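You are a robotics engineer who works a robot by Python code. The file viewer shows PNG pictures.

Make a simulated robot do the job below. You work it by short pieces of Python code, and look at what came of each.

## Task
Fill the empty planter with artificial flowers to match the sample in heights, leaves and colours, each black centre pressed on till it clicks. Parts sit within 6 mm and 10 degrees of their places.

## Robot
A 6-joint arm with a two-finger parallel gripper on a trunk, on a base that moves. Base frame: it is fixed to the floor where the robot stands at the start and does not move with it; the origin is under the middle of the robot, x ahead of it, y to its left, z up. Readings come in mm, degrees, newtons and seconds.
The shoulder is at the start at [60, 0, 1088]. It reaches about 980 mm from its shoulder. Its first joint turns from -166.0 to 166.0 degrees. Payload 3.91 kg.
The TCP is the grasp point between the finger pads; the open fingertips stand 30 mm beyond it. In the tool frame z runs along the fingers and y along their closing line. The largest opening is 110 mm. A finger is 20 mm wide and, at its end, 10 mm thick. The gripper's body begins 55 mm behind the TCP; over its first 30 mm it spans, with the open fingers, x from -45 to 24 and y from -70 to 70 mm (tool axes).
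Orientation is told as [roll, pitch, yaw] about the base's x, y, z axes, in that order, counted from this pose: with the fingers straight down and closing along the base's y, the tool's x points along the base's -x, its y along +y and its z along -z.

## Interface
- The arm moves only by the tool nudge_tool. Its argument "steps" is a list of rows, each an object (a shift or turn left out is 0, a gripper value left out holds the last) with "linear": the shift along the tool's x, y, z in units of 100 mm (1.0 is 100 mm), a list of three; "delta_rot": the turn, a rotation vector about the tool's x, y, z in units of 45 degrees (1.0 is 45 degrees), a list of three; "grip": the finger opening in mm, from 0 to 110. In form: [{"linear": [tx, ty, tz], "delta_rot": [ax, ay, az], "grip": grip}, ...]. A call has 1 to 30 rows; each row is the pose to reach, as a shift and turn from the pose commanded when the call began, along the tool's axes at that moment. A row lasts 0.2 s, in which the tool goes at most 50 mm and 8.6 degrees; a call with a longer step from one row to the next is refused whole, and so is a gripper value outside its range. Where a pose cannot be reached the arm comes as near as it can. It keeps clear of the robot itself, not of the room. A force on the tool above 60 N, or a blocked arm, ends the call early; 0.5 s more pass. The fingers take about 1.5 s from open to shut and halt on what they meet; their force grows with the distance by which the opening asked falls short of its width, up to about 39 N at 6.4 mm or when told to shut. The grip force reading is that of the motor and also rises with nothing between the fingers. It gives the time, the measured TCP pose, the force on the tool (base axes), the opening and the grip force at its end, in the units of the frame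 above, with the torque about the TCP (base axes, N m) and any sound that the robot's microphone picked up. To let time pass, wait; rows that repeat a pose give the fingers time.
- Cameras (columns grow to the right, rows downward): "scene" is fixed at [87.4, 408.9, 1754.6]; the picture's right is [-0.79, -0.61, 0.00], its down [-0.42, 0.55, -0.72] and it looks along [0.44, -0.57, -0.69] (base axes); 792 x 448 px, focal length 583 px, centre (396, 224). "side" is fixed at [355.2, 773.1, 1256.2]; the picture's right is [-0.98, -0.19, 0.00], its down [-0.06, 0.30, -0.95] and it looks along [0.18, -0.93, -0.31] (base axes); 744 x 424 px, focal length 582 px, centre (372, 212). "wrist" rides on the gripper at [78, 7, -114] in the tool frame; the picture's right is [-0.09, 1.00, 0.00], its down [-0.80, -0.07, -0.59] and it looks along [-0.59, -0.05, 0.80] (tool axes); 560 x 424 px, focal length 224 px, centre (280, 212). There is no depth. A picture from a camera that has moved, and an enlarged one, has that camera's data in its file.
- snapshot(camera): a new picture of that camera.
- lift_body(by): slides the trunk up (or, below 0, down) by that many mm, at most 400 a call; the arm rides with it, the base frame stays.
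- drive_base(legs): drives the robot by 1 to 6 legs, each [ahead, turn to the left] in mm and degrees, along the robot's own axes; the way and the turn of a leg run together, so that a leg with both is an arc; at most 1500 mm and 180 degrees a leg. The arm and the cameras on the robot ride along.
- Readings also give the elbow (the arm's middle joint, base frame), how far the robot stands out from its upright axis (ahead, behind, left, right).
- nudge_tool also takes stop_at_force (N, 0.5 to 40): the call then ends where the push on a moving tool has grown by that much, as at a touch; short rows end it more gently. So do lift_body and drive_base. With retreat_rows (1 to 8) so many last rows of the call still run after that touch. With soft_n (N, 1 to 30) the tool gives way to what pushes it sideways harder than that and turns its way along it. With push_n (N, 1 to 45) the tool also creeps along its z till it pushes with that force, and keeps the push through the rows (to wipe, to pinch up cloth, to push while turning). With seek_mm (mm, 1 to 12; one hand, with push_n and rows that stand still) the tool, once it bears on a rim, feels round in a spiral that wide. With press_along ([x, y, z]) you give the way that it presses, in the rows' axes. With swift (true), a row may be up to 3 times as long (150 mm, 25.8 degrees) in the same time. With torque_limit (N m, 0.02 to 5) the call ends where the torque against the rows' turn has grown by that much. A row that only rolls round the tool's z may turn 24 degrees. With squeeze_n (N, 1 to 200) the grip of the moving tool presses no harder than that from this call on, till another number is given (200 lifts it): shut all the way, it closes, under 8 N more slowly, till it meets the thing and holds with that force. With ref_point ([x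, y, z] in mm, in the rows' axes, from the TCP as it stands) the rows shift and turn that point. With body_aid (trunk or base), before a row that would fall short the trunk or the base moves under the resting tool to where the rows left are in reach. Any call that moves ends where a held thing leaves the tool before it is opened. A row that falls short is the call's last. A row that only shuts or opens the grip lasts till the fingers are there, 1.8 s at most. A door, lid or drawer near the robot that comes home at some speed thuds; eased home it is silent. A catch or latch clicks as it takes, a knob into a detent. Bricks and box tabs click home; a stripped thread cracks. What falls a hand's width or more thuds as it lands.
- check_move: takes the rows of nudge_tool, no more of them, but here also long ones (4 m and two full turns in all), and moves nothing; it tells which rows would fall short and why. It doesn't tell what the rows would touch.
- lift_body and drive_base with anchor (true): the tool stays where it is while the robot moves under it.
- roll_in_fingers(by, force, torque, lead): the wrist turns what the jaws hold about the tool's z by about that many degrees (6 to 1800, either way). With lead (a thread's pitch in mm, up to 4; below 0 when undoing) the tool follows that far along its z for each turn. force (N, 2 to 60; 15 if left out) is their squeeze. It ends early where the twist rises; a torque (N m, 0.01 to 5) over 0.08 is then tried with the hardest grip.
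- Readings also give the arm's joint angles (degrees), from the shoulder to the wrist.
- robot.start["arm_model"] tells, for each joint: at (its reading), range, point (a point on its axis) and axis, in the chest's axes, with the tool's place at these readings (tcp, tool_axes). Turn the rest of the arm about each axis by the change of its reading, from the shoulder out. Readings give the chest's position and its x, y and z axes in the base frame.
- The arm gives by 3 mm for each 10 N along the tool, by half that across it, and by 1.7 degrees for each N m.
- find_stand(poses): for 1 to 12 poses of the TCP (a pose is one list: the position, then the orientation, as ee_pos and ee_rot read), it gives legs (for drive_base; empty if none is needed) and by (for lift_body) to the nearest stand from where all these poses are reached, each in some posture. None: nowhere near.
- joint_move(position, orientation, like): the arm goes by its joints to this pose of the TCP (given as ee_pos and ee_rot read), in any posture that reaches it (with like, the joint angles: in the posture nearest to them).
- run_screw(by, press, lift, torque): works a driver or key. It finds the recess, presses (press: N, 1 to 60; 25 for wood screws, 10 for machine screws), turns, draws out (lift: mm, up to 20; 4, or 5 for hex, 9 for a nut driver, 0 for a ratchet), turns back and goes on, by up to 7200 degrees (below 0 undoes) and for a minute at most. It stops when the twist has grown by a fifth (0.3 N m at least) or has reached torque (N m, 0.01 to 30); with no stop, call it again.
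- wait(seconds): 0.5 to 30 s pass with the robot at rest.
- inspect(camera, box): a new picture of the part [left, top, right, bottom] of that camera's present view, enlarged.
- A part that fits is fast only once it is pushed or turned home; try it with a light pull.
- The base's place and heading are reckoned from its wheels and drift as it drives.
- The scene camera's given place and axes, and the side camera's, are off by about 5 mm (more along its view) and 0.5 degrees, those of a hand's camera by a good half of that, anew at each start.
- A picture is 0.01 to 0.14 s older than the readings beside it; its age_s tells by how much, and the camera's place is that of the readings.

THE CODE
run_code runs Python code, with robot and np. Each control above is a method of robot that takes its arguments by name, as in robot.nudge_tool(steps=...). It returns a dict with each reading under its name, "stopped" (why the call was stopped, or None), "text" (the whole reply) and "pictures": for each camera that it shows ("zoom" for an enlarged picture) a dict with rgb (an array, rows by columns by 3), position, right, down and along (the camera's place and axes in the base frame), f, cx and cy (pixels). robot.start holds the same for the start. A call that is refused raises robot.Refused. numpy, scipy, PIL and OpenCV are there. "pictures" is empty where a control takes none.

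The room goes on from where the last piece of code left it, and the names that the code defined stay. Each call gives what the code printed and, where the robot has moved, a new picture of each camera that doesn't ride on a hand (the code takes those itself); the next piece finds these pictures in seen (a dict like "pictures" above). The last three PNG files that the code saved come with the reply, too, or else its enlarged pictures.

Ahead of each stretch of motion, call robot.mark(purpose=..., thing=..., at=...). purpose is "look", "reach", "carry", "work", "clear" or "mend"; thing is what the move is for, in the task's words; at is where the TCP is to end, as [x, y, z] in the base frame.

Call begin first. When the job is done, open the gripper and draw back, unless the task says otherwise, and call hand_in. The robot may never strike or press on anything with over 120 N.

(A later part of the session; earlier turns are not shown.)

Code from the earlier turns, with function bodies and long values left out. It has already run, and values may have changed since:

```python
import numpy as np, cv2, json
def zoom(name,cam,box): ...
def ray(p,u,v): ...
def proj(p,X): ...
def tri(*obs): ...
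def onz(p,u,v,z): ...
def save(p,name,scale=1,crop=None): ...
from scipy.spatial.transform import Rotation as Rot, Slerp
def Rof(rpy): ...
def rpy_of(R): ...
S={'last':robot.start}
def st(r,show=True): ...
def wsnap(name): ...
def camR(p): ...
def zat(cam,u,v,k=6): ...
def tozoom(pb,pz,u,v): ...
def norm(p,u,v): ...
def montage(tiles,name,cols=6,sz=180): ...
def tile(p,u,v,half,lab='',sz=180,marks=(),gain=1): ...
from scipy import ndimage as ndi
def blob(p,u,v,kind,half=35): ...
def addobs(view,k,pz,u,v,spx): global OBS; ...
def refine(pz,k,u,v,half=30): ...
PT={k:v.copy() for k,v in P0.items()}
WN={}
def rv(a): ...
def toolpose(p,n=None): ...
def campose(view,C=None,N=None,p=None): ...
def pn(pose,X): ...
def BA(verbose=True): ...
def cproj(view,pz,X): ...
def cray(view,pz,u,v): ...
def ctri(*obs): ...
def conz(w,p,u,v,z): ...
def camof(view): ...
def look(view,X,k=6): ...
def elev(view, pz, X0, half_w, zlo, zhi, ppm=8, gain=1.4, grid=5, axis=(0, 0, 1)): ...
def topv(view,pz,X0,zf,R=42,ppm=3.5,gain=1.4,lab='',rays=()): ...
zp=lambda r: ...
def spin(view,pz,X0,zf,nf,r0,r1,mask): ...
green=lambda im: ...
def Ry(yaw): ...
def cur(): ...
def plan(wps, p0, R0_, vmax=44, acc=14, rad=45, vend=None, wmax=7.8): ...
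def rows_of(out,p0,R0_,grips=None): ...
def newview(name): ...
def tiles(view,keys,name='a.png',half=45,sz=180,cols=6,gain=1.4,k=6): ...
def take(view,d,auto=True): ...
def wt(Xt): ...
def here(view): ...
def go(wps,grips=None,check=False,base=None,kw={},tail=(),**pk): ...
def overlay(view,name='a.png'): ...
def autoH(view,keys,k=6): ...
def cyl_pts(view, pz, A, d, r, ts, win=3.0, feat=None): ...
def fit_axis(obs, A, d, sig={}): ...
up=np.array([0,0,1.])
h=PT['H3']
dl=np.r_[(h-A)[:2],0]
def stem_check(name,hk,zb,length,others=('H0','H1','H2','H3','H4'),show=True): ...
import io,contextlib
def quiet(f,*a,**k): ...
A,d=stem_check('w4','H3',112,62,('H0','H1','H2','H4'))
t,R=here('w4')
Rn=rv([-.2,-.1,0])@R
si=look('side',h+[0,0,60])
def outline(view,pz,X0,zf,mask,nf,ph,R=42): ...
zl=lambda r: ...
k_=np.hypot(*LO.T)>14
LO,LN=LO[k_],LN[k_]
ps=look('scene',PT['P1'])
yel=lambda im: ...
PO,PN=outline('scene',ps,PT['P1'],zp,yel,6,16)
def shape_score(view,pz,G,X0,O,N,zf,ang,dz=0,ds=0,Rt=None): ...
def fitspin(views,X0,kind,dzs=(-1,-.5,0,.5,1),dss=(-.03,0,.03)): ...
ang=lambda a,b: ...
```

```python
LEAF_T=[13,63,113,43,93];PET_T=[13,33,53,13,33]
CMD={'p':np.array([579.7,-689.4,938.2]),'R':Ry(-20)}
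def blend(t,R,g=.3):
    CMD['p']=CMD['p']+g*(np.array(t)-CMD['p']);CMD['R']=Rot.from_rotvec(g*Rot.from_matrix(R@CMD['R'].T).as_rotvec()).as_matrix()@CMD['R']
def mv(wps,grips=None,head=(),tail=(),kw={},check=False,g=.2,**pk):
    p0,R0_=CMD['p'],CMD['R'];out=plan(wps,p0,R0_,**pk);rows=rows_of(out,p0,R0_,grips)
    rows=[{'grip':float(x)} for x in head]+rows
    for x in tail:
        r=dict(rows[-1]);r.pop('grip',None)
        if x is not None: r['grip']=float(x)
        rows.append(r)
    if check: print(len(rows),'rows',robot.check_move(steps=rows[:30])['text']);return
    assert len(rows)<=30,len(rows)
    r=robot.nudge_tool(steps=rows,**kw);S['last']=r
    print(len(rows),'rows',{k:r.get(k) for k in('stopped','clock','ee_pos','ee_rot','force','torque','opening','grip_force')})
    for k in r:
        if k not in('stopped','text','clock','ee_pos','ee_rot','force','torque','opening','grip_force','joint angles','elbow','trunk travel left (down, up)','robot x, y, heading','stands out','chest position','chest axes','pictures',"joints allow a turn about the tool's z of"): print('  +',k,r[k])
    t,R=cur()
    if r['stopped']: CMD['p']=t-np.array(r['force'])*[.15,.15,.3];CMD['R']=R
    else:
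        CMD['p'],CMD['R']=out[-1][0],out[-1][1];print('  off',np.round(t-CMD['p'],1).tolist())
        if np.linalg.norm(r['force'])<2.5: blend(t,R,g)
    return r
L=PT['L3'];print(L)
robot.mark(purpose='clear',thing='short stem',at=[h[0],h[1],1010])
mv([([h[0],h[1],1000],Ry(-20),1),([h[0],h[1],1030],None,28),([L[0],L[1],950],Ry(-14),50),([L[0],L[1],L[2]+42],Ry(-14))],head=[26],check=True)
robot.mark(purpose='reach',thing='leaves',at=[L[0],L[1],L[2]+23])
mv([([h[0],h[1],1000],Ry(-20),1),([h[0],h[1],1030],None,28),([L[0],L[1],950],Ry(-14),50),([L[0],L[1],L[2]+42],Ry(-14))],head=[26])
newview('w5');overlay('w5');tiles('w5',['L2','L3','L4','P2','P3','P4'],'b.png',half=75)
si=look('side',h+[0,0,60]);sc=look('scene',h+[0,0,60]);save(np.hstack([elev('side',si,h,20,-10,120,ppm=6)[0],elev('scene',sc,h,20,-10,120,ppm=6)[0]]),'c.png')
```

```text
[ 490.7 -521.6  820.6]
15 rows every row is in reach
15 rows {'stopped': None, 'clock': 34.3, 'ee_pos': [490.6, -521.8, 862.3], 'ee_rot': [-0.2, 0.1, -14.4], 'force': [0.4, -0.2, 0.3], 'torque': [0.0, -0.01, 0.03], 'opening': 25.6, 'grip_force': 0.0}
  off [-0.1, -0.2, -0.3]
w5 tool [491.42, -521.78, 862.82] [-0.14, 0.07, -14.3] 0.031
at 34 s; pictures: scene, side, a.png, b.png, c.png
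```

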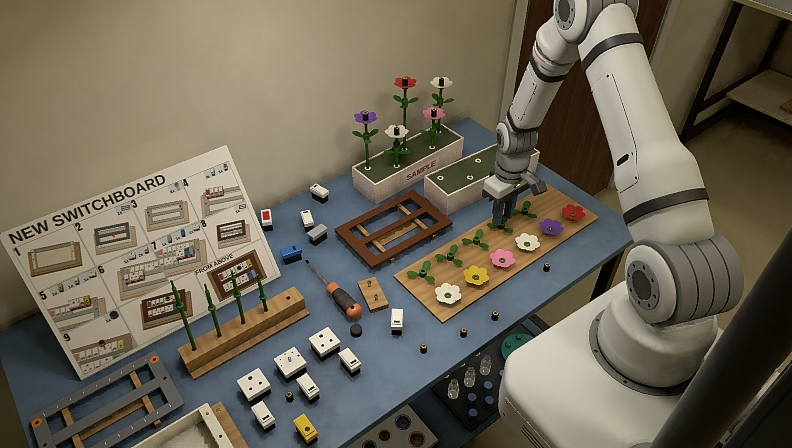

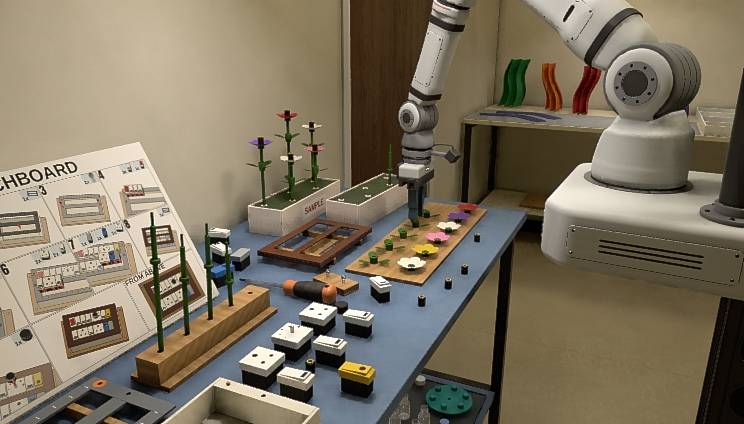

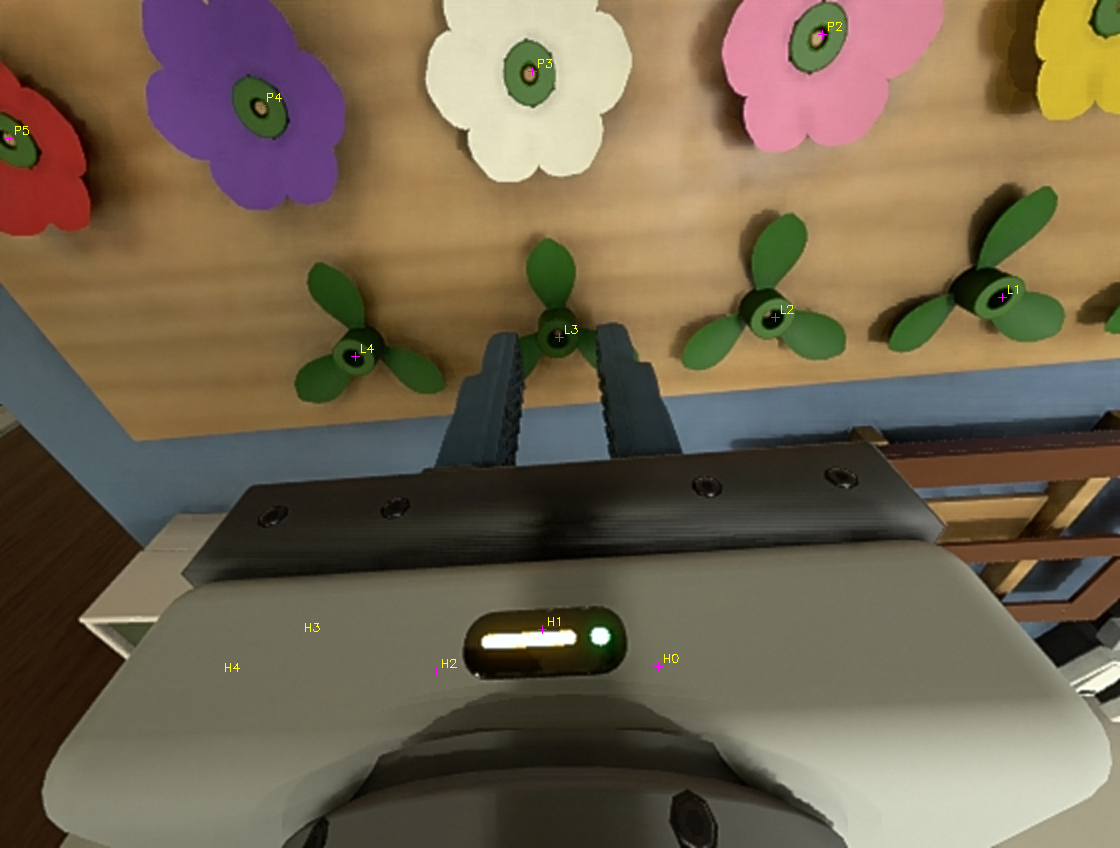

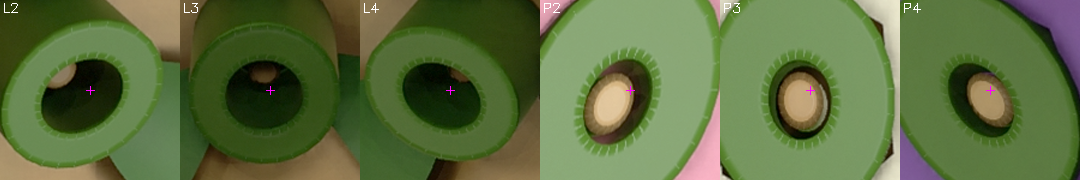

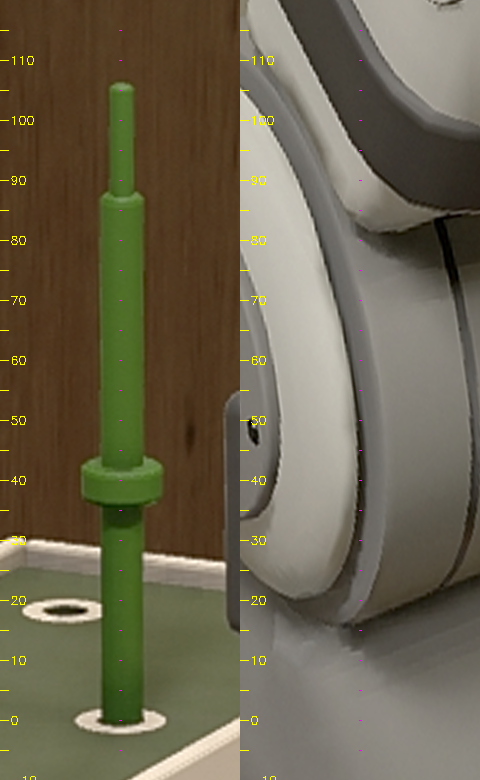

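```python
take('w5',dict(L2=(82,96),L3=(264,96),L4=(444,97),P2=(618,101),P3=(801,100),P4=(982,101)));BA()
t,R=here('w5');L=PT['L3'];print(t,rpy_of(R),L,R.T@(L-t),CMD['p'])
blend(t,R,.5)
mv([(L+[0,0,23.3],Ry(-14))],vmax=12,acc=5,tail=[0],kw=dict(squeeze_n=15))
newview('w6');pf=zat('wrist',280,170,4);save((255*(pf['rgb']/255.)**(1/1.6)).astype(np.uint8),'a.png',1.5);si=look('side',L);save(elev('side',si,L,40,-20,25,ppm=10)[0],'b.png')
```

```text
cost 21.0 109
scene [1.86, 1.78, -2.9, -0.04, -0.28, -0.26, 0.07]
side [-2.4, -1.17, 1.71, 0.04, 0.3, -0.19, -0.14]
wrist [-2.78, -0.25, 0.29, -0.0, 0.19, 0.24, 0.08]
G [-3.61, -2.58, -0.17]
w1 [-0.26, -0.07, 0.41, 0.01, -0.03, -0.1]
w3 [0.1, -0.13, -0.64, -0.02, 0.0, 0.01]
w4 [0.01, -0.43, 0.89, -0.05, -0.02, 0.0]
w5 [-0.23, 0.38, -0.15, 0.03, -0.0, -0.02]
wB [0.4, 0.25, -0.41, 0.05, 0.01, 0.09]
[('w1', 'P0', [-0.9, 2.6])]
[ 491.2 -521.4  862.7] [ -0.1   0.1 -14.3] [ 491.3 -522.   820. ] [-0.3 -0.5 42.7] [ 490.7 -521.6  862.5]
5 rows {'stopped': None, 'clock': 36.4, 'ee_pos': [491.1, -522.0, 845.4], 'ee_rot': [-0.1, -0.3, -13.9], 'force': [-0.4, -0.1, 3.6], 'torque': [0.0, 0.01, 0.0], 'opening': 14.5, 'grip_force': 13.5}
  off [-0.2, 0.0, 2.1]
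w6 tool [490.76, -521.41, 845.35] [-0.04, -0.18, -13.83] 0.042
at 36 s; pictures: scene, side, a.png, b.png
```

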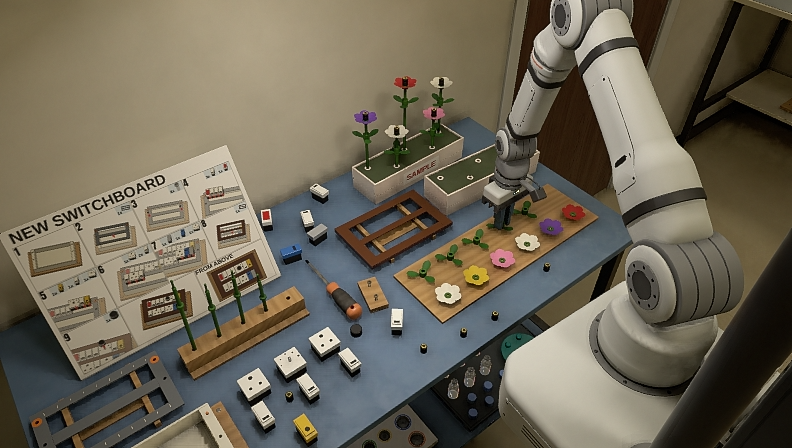

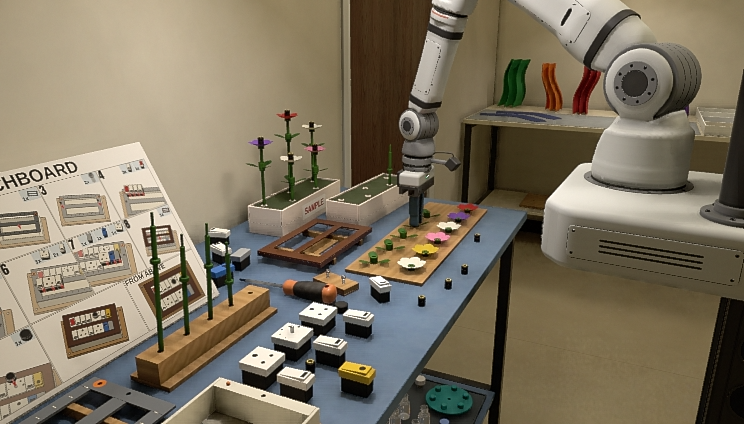

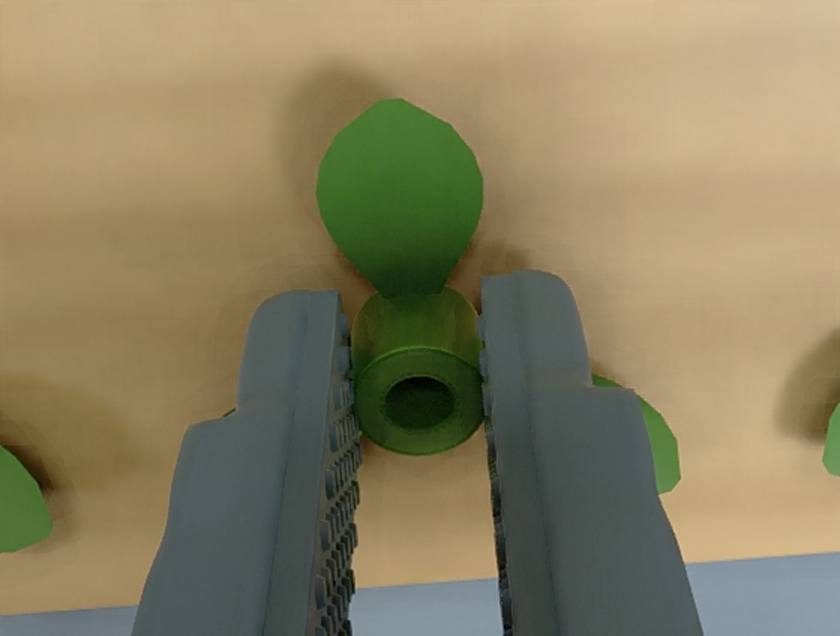

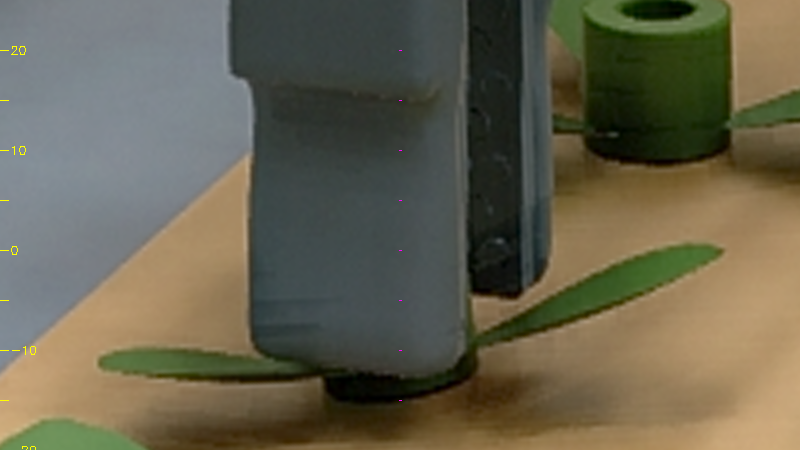

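```python
from scipy.optimize import minimize
def circ(r,z,n=48,a0=0,a1=360):
    a=np.radians(np.linspace(a0,a1,n,endpoint=False));N=np.c_[np.cos(a),np.sin(a),0*a];return N*r+[0,0,z],N
def leaf_model():
    r=np.hypot(*LO.T);P=np.c_[LO,zl(r)+.6+.02*(r-8)];N=np.c_[LN,0*r];return P,N
def draw(view,pz,Ps,scale=1.5,gain=1.6,col=(255,0,255)):
    im=cv2.resize((255*(pz['rgb']/255.)**(1/gain)).astype(np.uint8),None,fx=scale,fy=scale,interpolation=cv2.INTER_CUBIC)
    for u,v in cproj(view,pz,Ps)*scale-.5: cv2.circle(im,(int(round(u)),int(round(v))),1,col,-1)
    return im
def edge_fit(views,P,N,X0,R0_,x0=None,free=(0,1,2,3,4,5),eps=(1.2,.7,.35),prior=None,vis=None):
    # fit a rigid outline P (normals N) to the pictures' edges; x = shift(3), turn(3, degrees)
    x=np.zeros(6) if x0 is None else np.array(x0,float);free=list(free)
    for e in eps:
        Gs=[]
        for v,p in views:
            ppm=p['f']/((X0-p['position'])@p['along']);Gs.append(cv2.GaussianBlur(np.sqrt(p['rgb'].astype(np.float32))*16,(0,0),max(.6,e*ppm*.5)))
        def f(y):
            xx=x.copy();xx[free]=y;Rm=rv(xx[3:])@R0_;s=0
            for (v,p),G in zip(views,Gs):
                o=[]
                for sg in(-e,e):
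                    uv=(cproj(v,p,X0+xx[:3]+(P+sg*N)@Rm.T)-.5);o.append(np.stack([ndi.map_coordinates(G[...,c],uv[:,::-1].T,order=1,mode='nearest') for c in range(3)],1))
                d=np.linalg.norm(o[0]-o[1],axis=1);w=1 if vis is None or v not in vis else vis[v];s+=(w*np.tanh(d/45)).sum()/len(d)
            return -s+(0 if prior is None else ((xx/np.array(prior))**2).sum()*.005)
        stp=np.array([e,e,e,2.5*e,2.5*e,2.5*e])[free];y0=x[free]
        s=minimize(f,y0,method='Nelder-Mead',options=dict(initial_simplex=np.vstack([y0,y0+np.diag(stp)]),xatol=.02,fatol=1e-4,maxfev=700));x[free]=s.x
    return X0+x[:3],rv(x[3:])@R0_,-s.fun,x
WN['w6']=np.zeros(6);sc=look('scene',L)
LP,LNn=leaf_model();c1,n1=circ(7.5,-.3);c2,n2=circ(4.1,-.3)
P=np.vstack([LP,c1,c2]);N=np.vstack([LNn,n1,n2]);views=[('w6',pf),('side',si),('scene',sc)]
t,R=here('w6')
best=max((edge_fit(views,P,N,L,rv([0,0,46]),x0=np.r_[1.5*a/8,0,a/8,R[:,1]*a]) for a in(0,4,8)),key=lambda r:r[2]);X,Rm,s,x=best
print(X,x,s,'in tool',R.T@(X-t),R.T@Rm[:,2]*57.3)
save(draw('w6',pf,X+P@Rm.T),'a.png');save(draw('side',si,X+P@Rm.T),'b.png');save(draw('scene',sc,X+P@Rm.T),'c.png')
```

```text
[ 492.8 -521.9  822.6] [ 1.5  0.1  2.6 -0.5  6.7 -0.1] 0.972575306892395 in tool [-2.   0.  22.8] [ -6.5   2.1 -56.9]
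at 36 s; pictures: a.png, b.png, c.png
```

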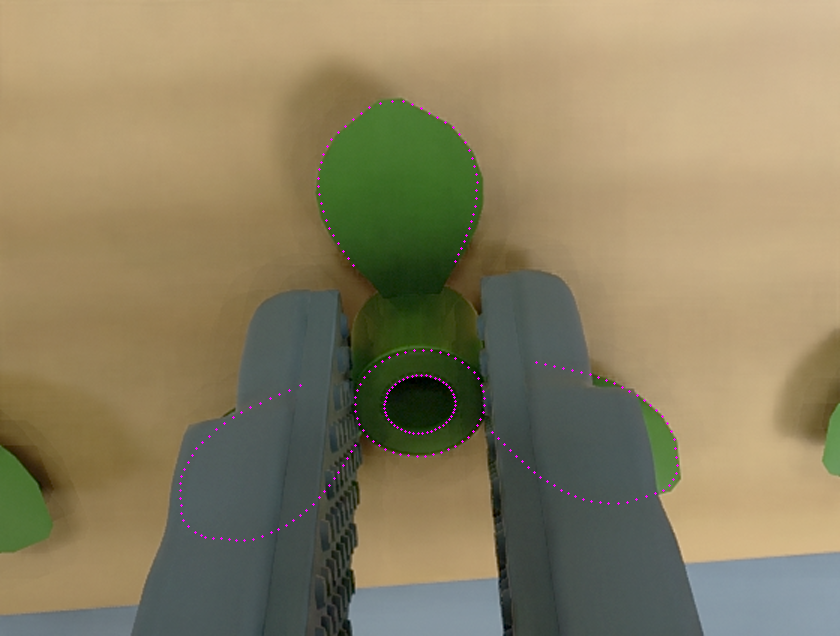

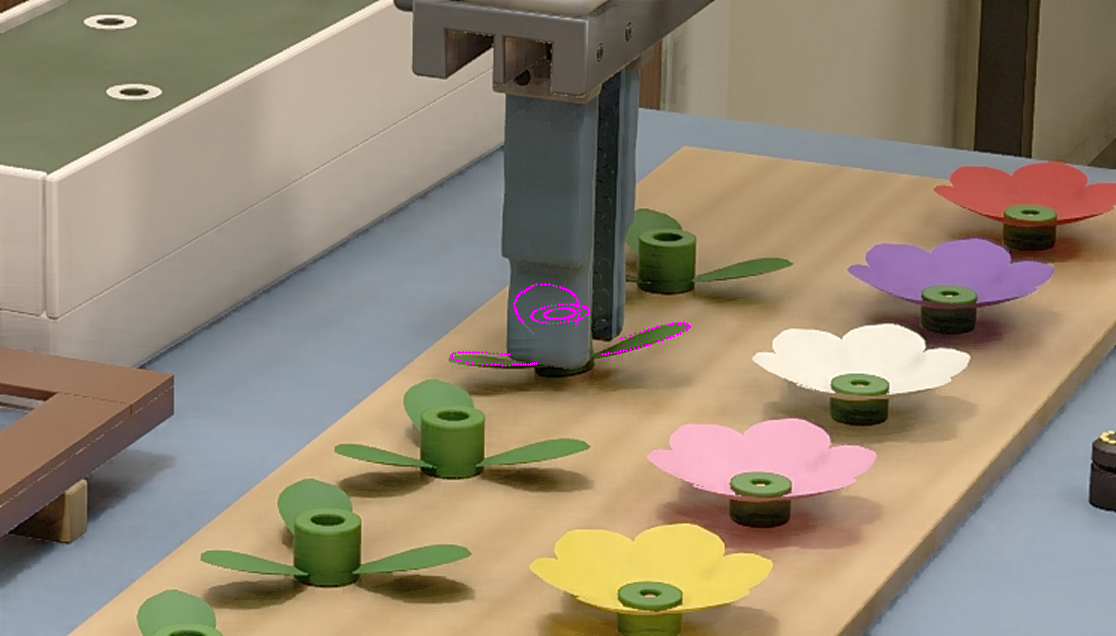

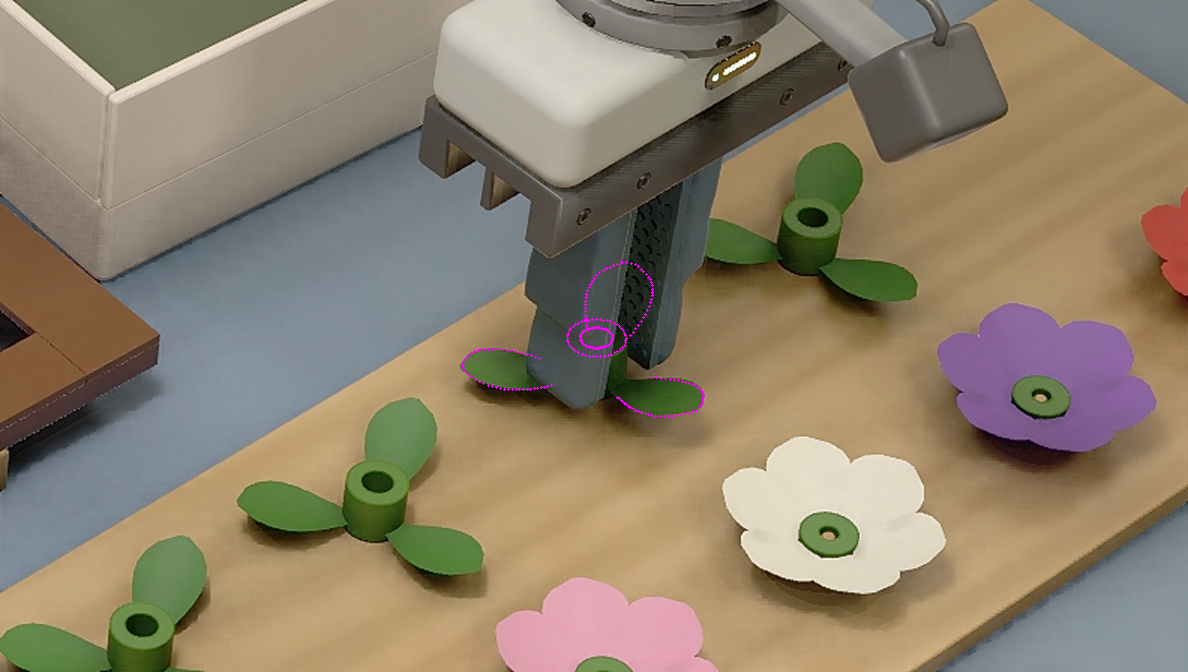

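```python
HELD={'p':R.T@(X-t),'R':R.T@Rm}
def tool_for(Xp,Rp):
    Rt=Rp@HELD['R'].T;return np.array(Xp)-Rt@HELD['p'],Rt
h=PT['H3'];tip=h+[0,0,106]
tp,Rt=tool_for(tip+[0,0,14+9],rv([0,0,LEAF_T[3]]));print(tp,rpy_of(Rt))
robot.mark(purpose='carry',thing='leaves',at=(tp-[0,0,72]).tolist())
c=CMD['p']
mv([(c+[0,0,18],CMD['R'],1),(c+[0,0,150],None,90),(tp+[0,0,25],Rt,22),(tp,Rt)],vmax=42,acc=10)
def stem_axis(name,hk,top,zr=(46,84),tipr=(90,102),use=('side','scene','w'),pics=None):
    # axis of a planted stem; top = height of its tip over the soil
    h=PT[hk];A=h+[0,0,top];d=np.array([0,0,1.]);o=top-106
    pics=pics or {'side':look('side',A-[0,0,20]),'scene':look('scene',A-[0,0,20]),name:look(name,A-[0,0,10],5)}
    for it in range(2):
        ob=[]
        for v,p in pics.items():
            if v in use or (v==name and 'w' in use):
                ob+=cyl_pts(v,p,A,d,3.5,np.linspace(zr[0],zr[1],8)-106,win=2.5)
                if tipr: ob+=cyl_pts(v,p,A,d,2,np.linspace(tipr[0],tipr[1],5)-106,win=2.5)
        ex=np.eye(3)
        for j in(0,1): ob.append(('hole',-top,0,0,0,h,ex[j]))
        A,d=fit_axis(ob,A,d,{'hole':.3}) if it else quiet(fit_axis,ob,A,d,{'hole':.3})
    print('tip',np.round(A,2).tolist(),'lean',np.round(d*57.3,2).tolist(),'off hole',np.round(A-h,2).tolist());return A,d,pics
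newview('w7');autoH('w7',['H0','H1','H2','H4']);BA(False)
A,d,pics=stem_axis('w7','H3',106)
t,R=here('w7');views=[('w7',look('w7',t+R@HELD['p'],4)),('side',pics['side']),('scene',pics['scene'])]
X,Rm,s,x=edge_fit(views,P,N,t+R@HELD['p'],R@HELD['R']);print('leaf',X,x,s,'axis',Rm[:,2]*57.3,'in tool',R.T@(X-t),R.T@Rm[:,2]*57.3,'bottom-tip',X-14*Rm[:,2]-A)
for (v,p),n in zip(views,'abc'): save(draw(v,p,np.vstack([X+P@Rm.T,A])),n+'.png')
```

```text
[ 575.7 -689.1 1011.6] [  2.1  -6.5 -16.8]
14 rows {'stopped': None, 'clock': 39.7, 'ee_pos': [575.1, -689.0, 1011.3], 'ee_rot': [2.0, -6.5, -16.6], 'force': [-0.3, 0.1, 0.0], 'torque': [-0.03, -0.02, 0.01], 'opening': 14.4, 'grip_force': 12.8}
  off [-0.6, 0.1, -0.3]
w7 tool [574.73, -687.95, 1012.03] [1.96, -6.58, -16.53] 0.02
H0 [ 8.9 -5.1] [55.2 88.4] 73.5 | H1 [ 8.3 -6.3] [69.1 96. ] 81.2 | H2 [ 5.9 -3.9] [63.3 75.8] 73.0 | H4 [ 3.1 -2.9] [63.3 74.8] 72.5 | 
hole [-0.27, -0.08] w 0.0
scene [-0.12, -0.05, -0.05, 0.03, -0.04, 0.11, 0.03, 0.06, 0.18, 0.16, 0.21, -0.04, 0.01] w 6.9
side [0.04, 0.02, -0.09, -0.06, -0.02, 0.06, 0.11, -0.15, 0.03, -0.05, -0.03, -0.03, -0.18] w 7.25
w7 [1.52, -2.49, 2.24, -2.25, -1.62, 1.14, -1.22, -0.04, -2.73, 2.2, -3.42, -2.24, -1.93] w 6.75
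tip [580.18, -690.48, 966.15] lean [0.13, -0.5, 57.3] off hole [-0.03, -1.01, 106.0]
leaf [ 579.5 -689.3  989.2] [-0.3 -0.   0.   1.1  1.3 -1.2] 0.9731619358062744 axis [ 1.2 -0.9 57.3] in tool [-1.8 -0.1 22.8] [ -8.    1.4 -56.7] bottom-tip [-1.   1.4  9. ]
at 40 s; pictures: scene, side, a.png, b.png, c.png
```

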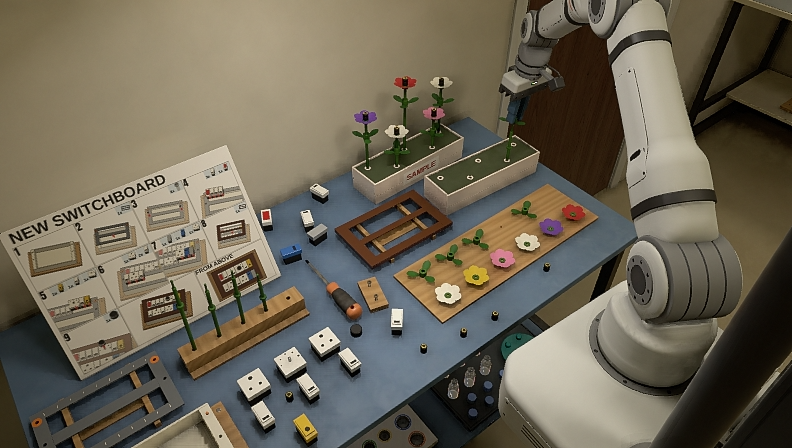

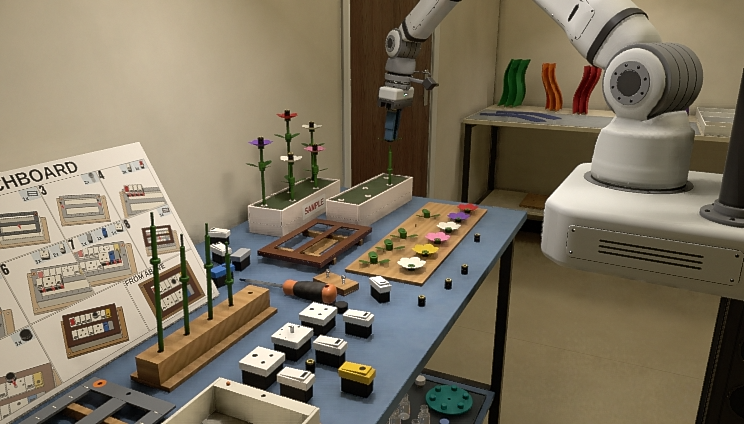

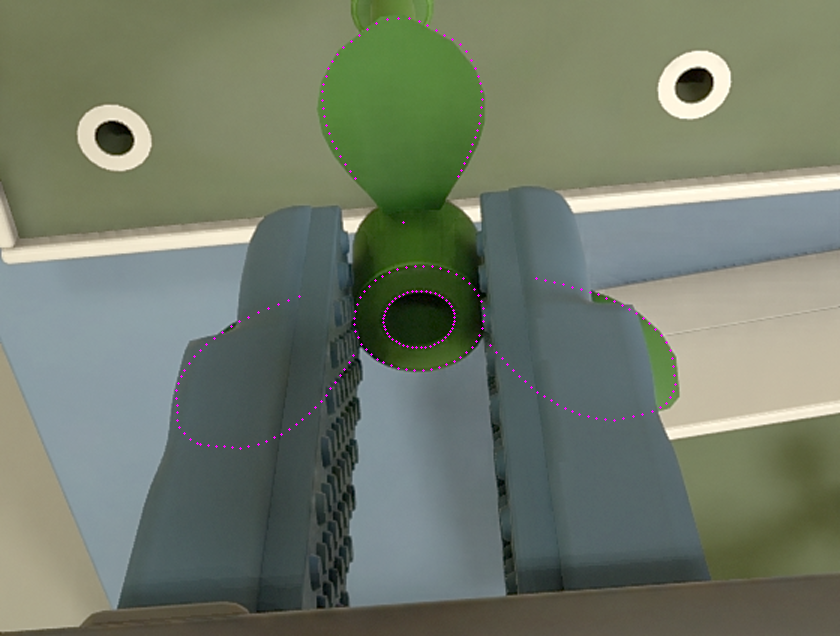

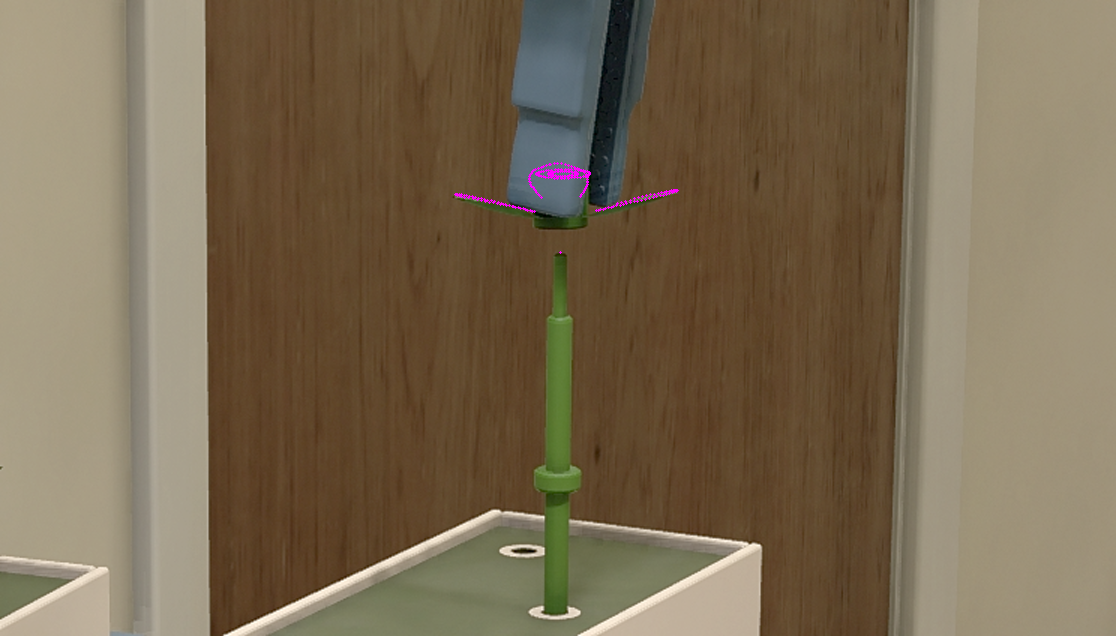

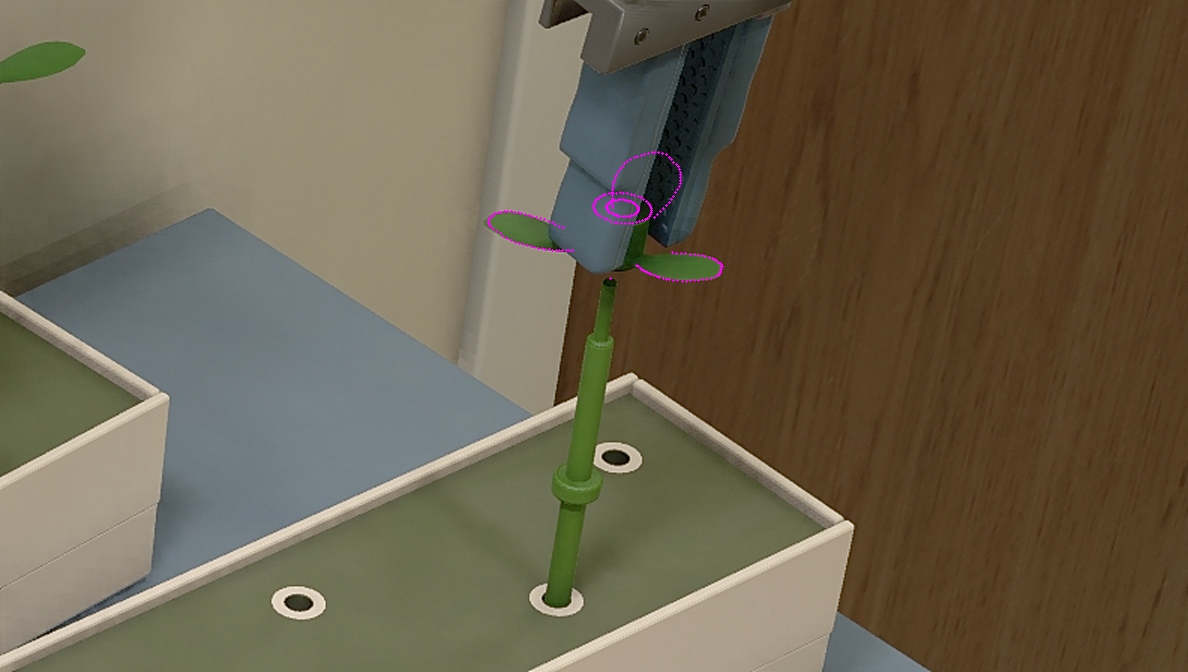

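```python
h=PT['H3'];pz=look('w7',h+[0,0,30]);c,_=circ(6.5,0,36);c3,_=circ(7.5,0,36)
save(draw('w7',pz,np.vstack([c+A-d*(106-41.5),c+A-d*(106-37.5),c3+h]),scale=2),'a.png')
ob=cyl_pts('w7',pz,h,up,3.5,np.linspace(6,22,5));print([(round(o[2],2),round(o[3],2)) for o in ob],ob[0][6])
```

```text
[(np.float64(0.17), np.float64(7.35)), (np.float64(0.32), np.float64(7.15)), (np.float64(0.3), np.float64(7.1)), (np.float64(0.32), np.float64(6.95)), (np.float64(0.35), np.float64(7.0))] [-0.3 -1.   0. ]
at 40 s; pictures: a.png
```

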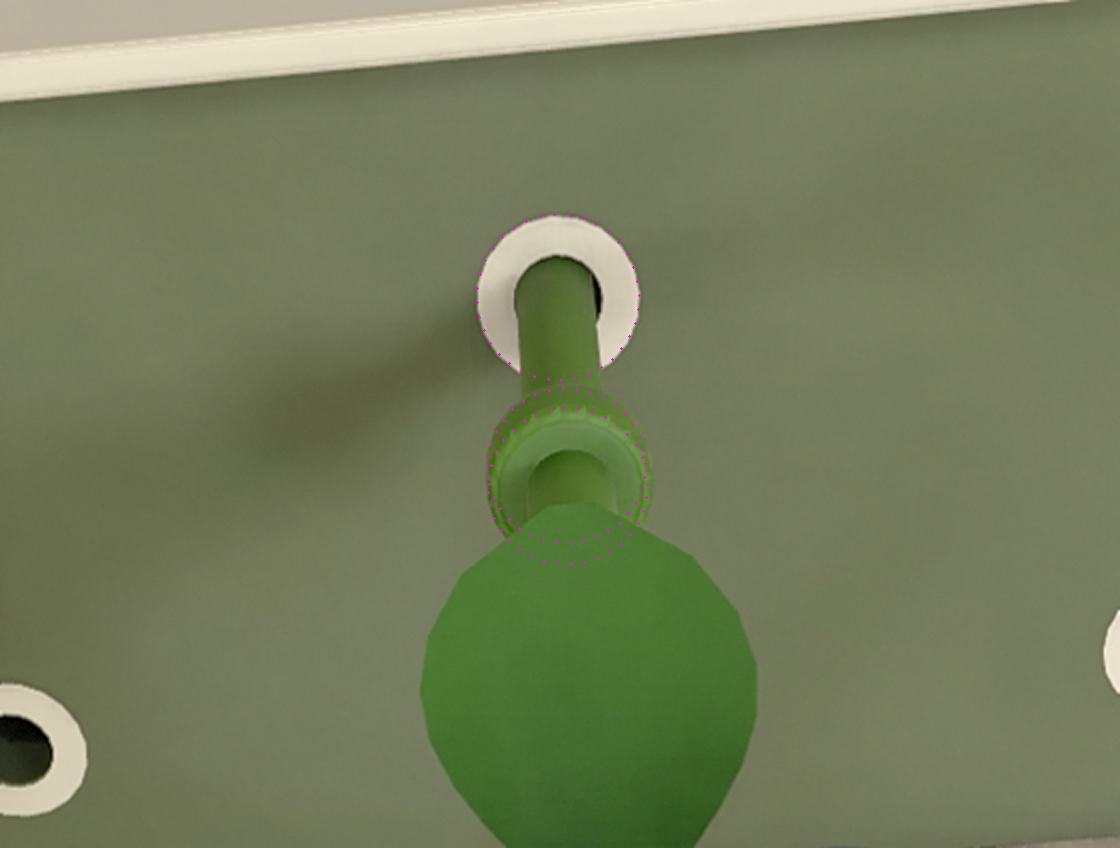

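```python
c=CMD['p']+[.5,-.8,0];Rt=rv([-.5,-.7,0])@CMD['R']
mv([(c+[-.3,.2,-5],Rt,2),(c+[-.3,.4,-73.2],Rt)],vmax=5,acc=3,kw=dict(stop_at_force=3))
si=look('side',h+[0,0,60]);sc=look('scene',h+[0,0,60]);save(np.hstack([elev('side',si,h,45,-10,120,ppm=6)[0],elev('scene',sc,h,45,-10,120,ppm=6)[0]]),'c.png')
```

```text
17 rows {'stopped': None, 'clock': 43.2, 'ee_pos': [576.0, -689.5, 941.2], 'ee_rot': [1.6, -7.2, -16.6], 'force': [-0.6, 0.0, 2.6], 'torque': [-0.01, -0.04, 0.03], 'opening': 14.4, 'grip_force': 12.9}
  off [0.2, 0.0, 2.9]
at 43 s; pictures: scene, side, c.png
```

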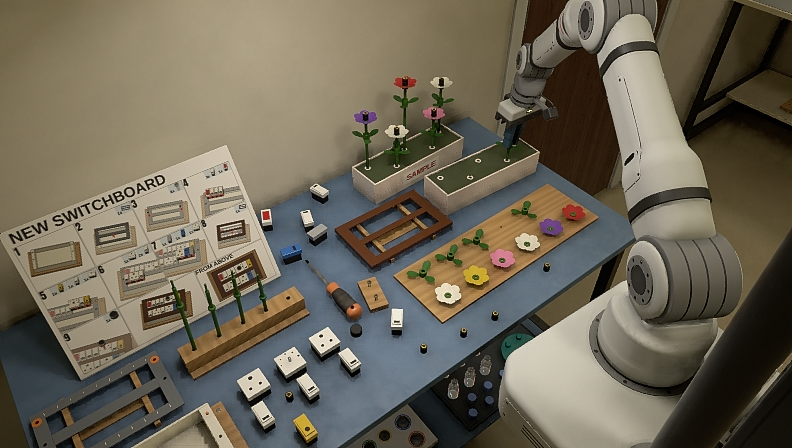

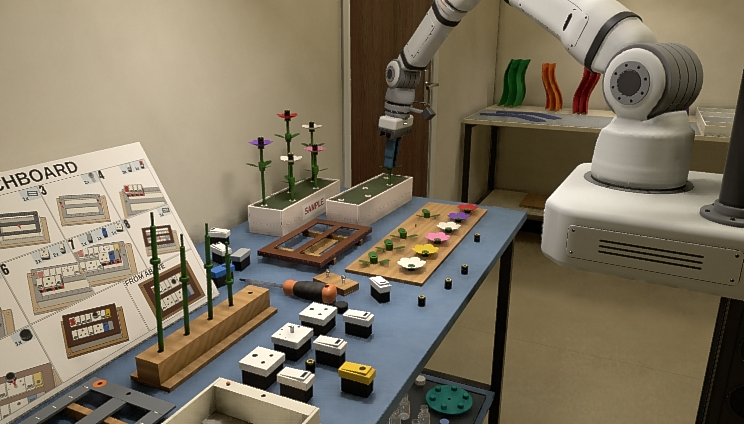

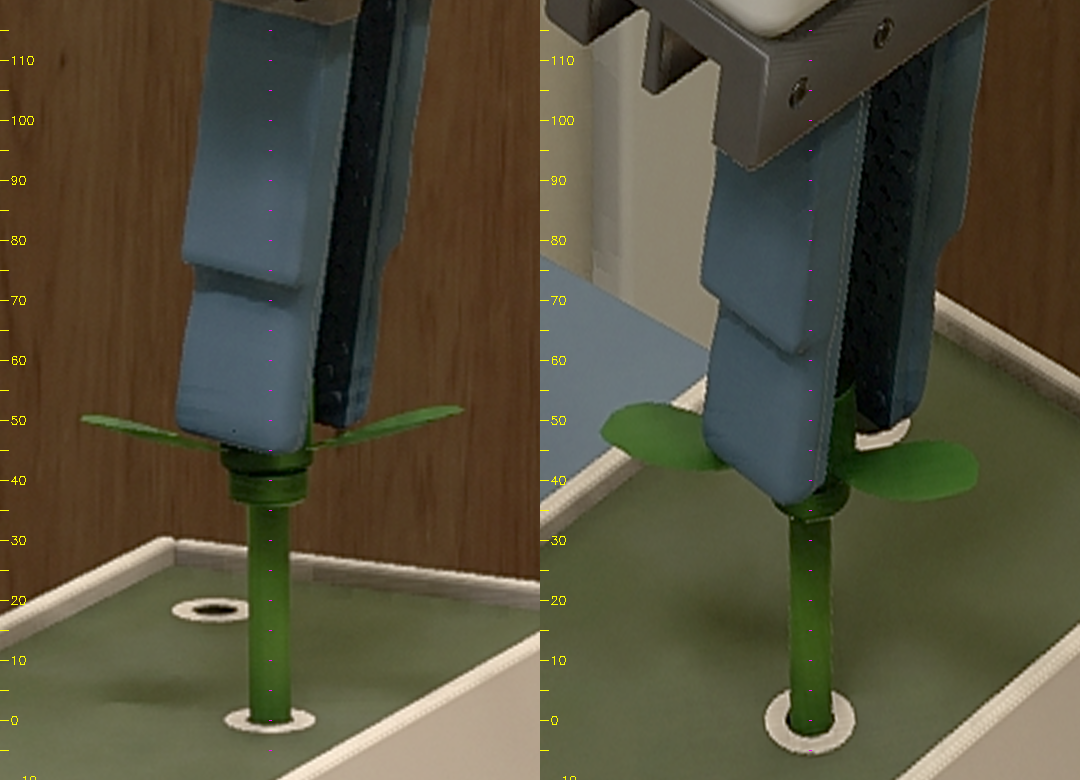

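```python
c=CMD['p'].copy();Rt=CMD['R'];Pp=PT['P2'];print(Pp)
robot.mark(purpose='clear',thing='leaves',at=(c+[0,0,70]).tolist())
mv([(c+[0,0,3],Rt)],grips=[(0,20)],tail=[20],vmax=4,acc=3,g=0)
robot.mark(purpose='reach',thing='pink petals',at=(Pp+[0,0,28]).tolist())
mv([(c+[0,0,62],Rt,1),(c+[0,0,95],None,30),(Pp+[0,0,130],Ry(16),60),(Pp+[0,0,48],Ry(16))],grips=[(1.3,64)],vmax=44,acc=11)
newview('w8');overlay('w8');tiles('w8',['L2','L1','P1','P2','P3','C0'],'b.png',half=75)
si=look('side',h+[0,0,60]);sc=look('scene',h+[0,0,60]);save(np.hstack([elev('side',si,h,45,-10,120,ppm=6)[0],elev('scene',sc,h,45,-10,120,ppm=6)[0]]),'c.png')
```

```text
[ 432.7 -425.1  815. ]
3 rows {'stopped': None, 'clock': 43.9, 'ee_pos': [576.7, -688.9, 941.9], 'ee_rot': [1.3, -7.3, -16.6], 'force': [-0.1, -0.1, 1.6], 'torque': [-0.04, -0.05, 0.01], 'opening': 19.2, 'grip_force': 0.1}
  off [0.9, 0.6, 0.6]
18 rows {'stopped': None, 'clock': 47.9, 'ee_pos': [433.2, -423.3, 863.4], 'ee_rot': [-0.1, 0.0, 15.9], 'force': [0.8, -0.7, -0.4], 'torque': [-0.01, 0.0, -0.03], 'opening': 63.8, 'grip_force': 0.1}
  off [0.5, 1.8, 0.4]
w8 tool [432.15, -423.68, 862.15] [-0.06, -0.1, 16.02] 0.024
at 48 s; pictures: scene, side, a.png, b.png, c.png
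```

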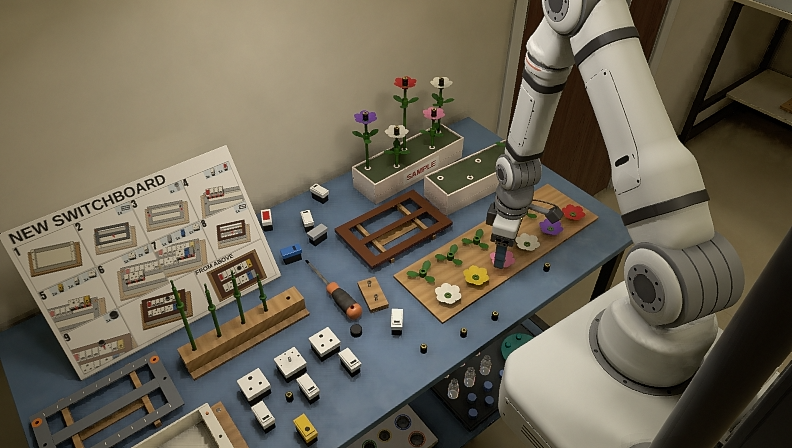

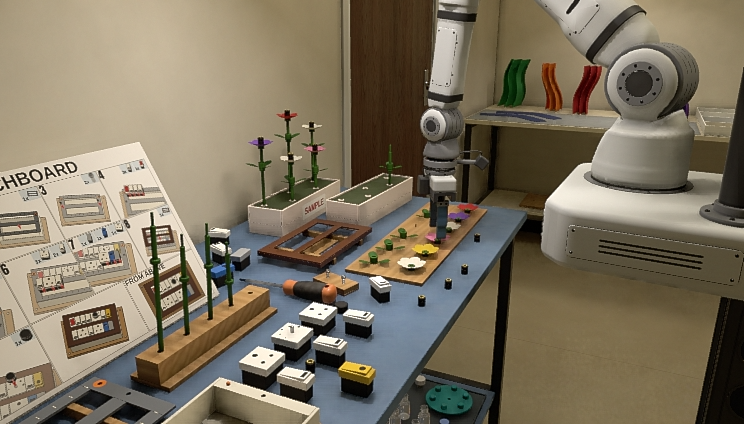

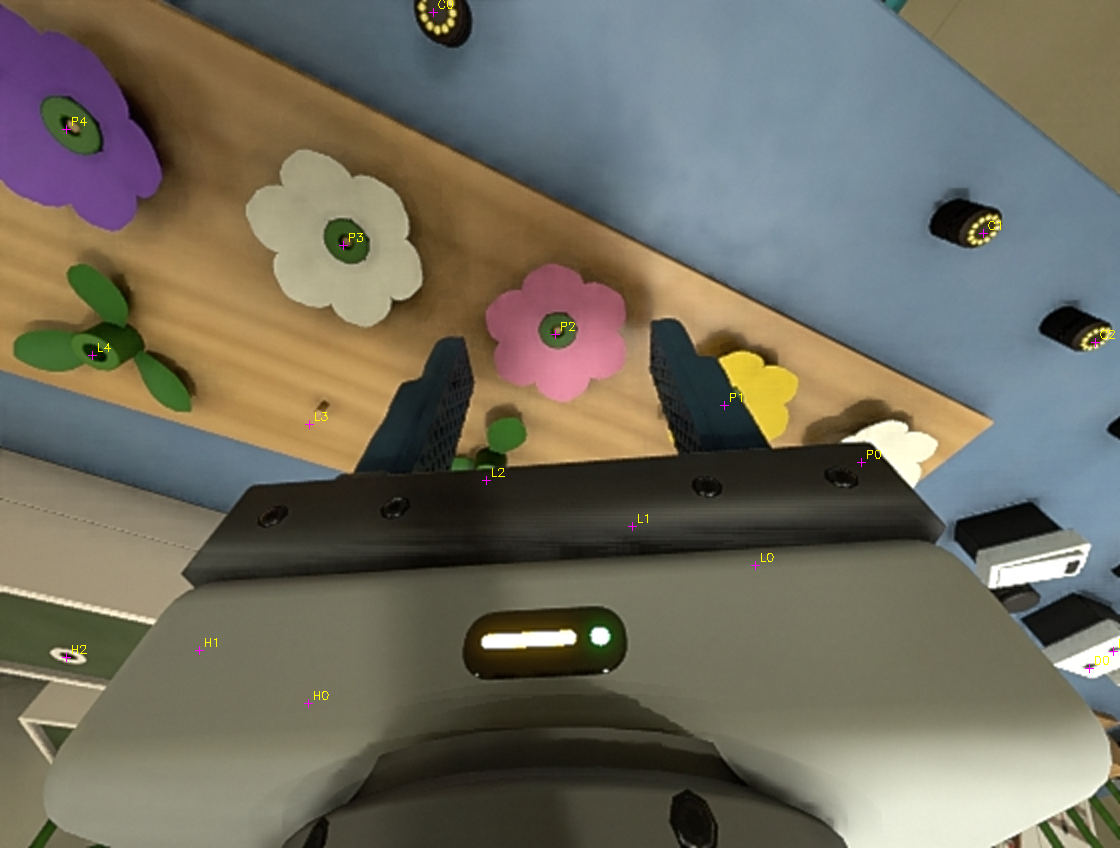

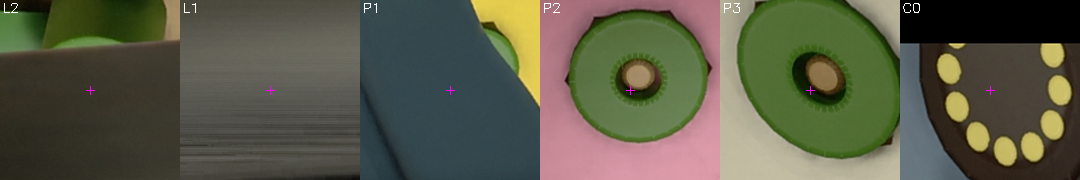

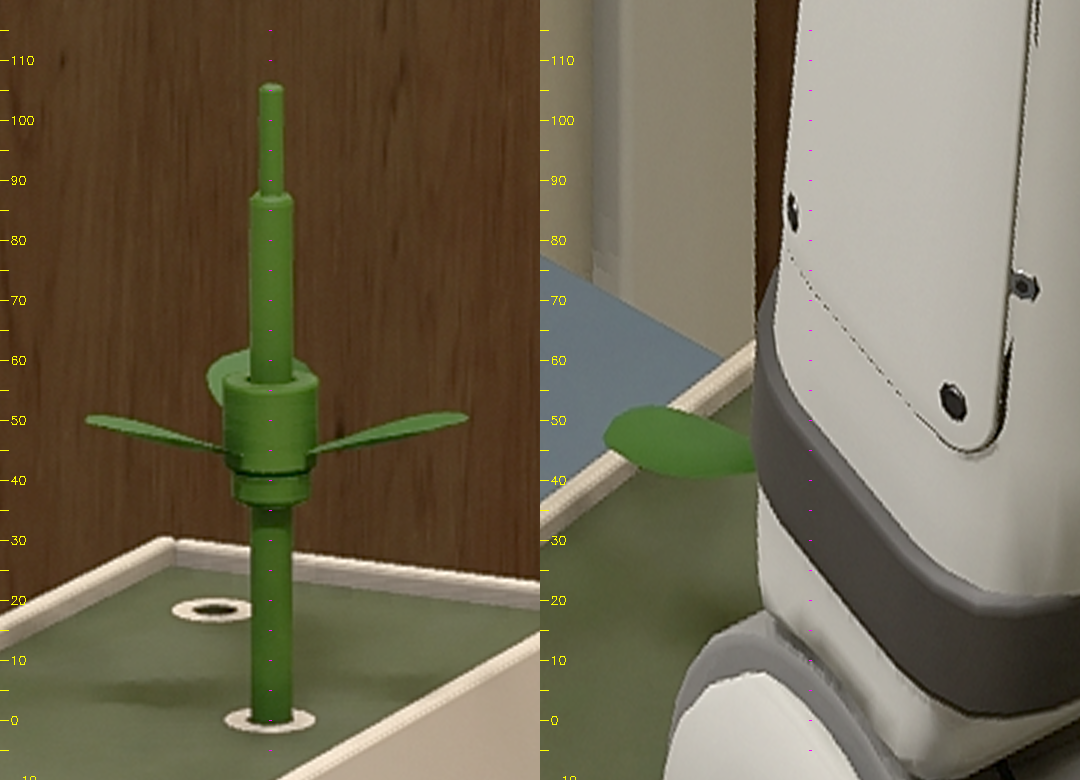

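```python
def model(kind):
    if kind=='P': cs=[circ(7.25,-.4),circ(2.35,-.5,32)]
    if kind=='L': cs=[circ(7.6,-.4),circ(4.1,-.5)]
    return np.vstack([c[0] for c in cs]),np.vstack([c[1] for c in cs])
def auto(view,keys,name='b.png'):
    tl=[]
    for key in keys:
        pz=look(view,PT[key]);u,v=cproj(view,pz,PT[key]);ppm=pz['f']/((PT[key]-pz['position'])@pz['along'])
        if key[0]=='C':
            b=blob(pz,u,v,'yellow',int(8.5*ppm));b=blob(pz,*b,'yellow',int(8*ppm));uu,vv=b;mk=[]
        else:
            P_,N_=model(key[0]);X,_,s,x=edge_fit([(view,pz)],P_,N_,PT[key],np.eye(3),free=(0,1),eps=(1.,.5,.25));uu,vv=cproj(view,pz,X);mk=[]
        addobs(view,key,pz,uu,vv,max(.6,.07*ppm));t_=tile(pz,uu,vv,10*ppm,key,marks=[(uu,vv)],gain=1.4);tl.append(t_)
    montage(tl,name)
auto('w8',['P2','P3','P4','L4','C1','C2']);BA()
t,R=here('w8');Pp=PT['P2'];print(t,rpy_of(R),Pp,R.T@(Pp-t),CMD['p'])
```

```text
cost 31.1 119
scene [2.55, 1.52, -3.41, 0.0, -0.34, -0.22, 0.04]
side [-2.97, -0.91, 0.42, 0.08, 0.28, -0.11, -0.08]
wrist [-2.57, -0.53, -0.19, 0.03, 0.19, 0.29, 0.02]
G [-5.21, -1.74, -0.18]
w1 [-0.29, 0.07, 0.43, -0.02, -0.06, -0.08]
w3 [-0.12, 0.11, -0.43, -0.01, 0.02, 0.04]
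w4 [-0.22, -0.16, 1.1, -0.05, 0.01, 0.04]
w5 [-0.5, 0.64, -0.22, 0.07, 0.02, -0.02]
w7 [0.39, -0.73, -0.42, -0.06, -0.04, -0.07]
w8 [0.48, -0.18, 0.23, 0.01, 0.04, -0.03]
wB [0.27, 0.22, -0.43, 0.03, 0.01, 0.12]
[('w1', 'P0', [-1.2, 2.7])]
[ 432.6 -423.9  862.4] [-0.  -0.1 16. ] [ 432.2 -424.8  815.4] [ 0.7 -0.7 47. ] [ 432.8 -424.7  863.1]
at 48 s; pictures: b.png
```

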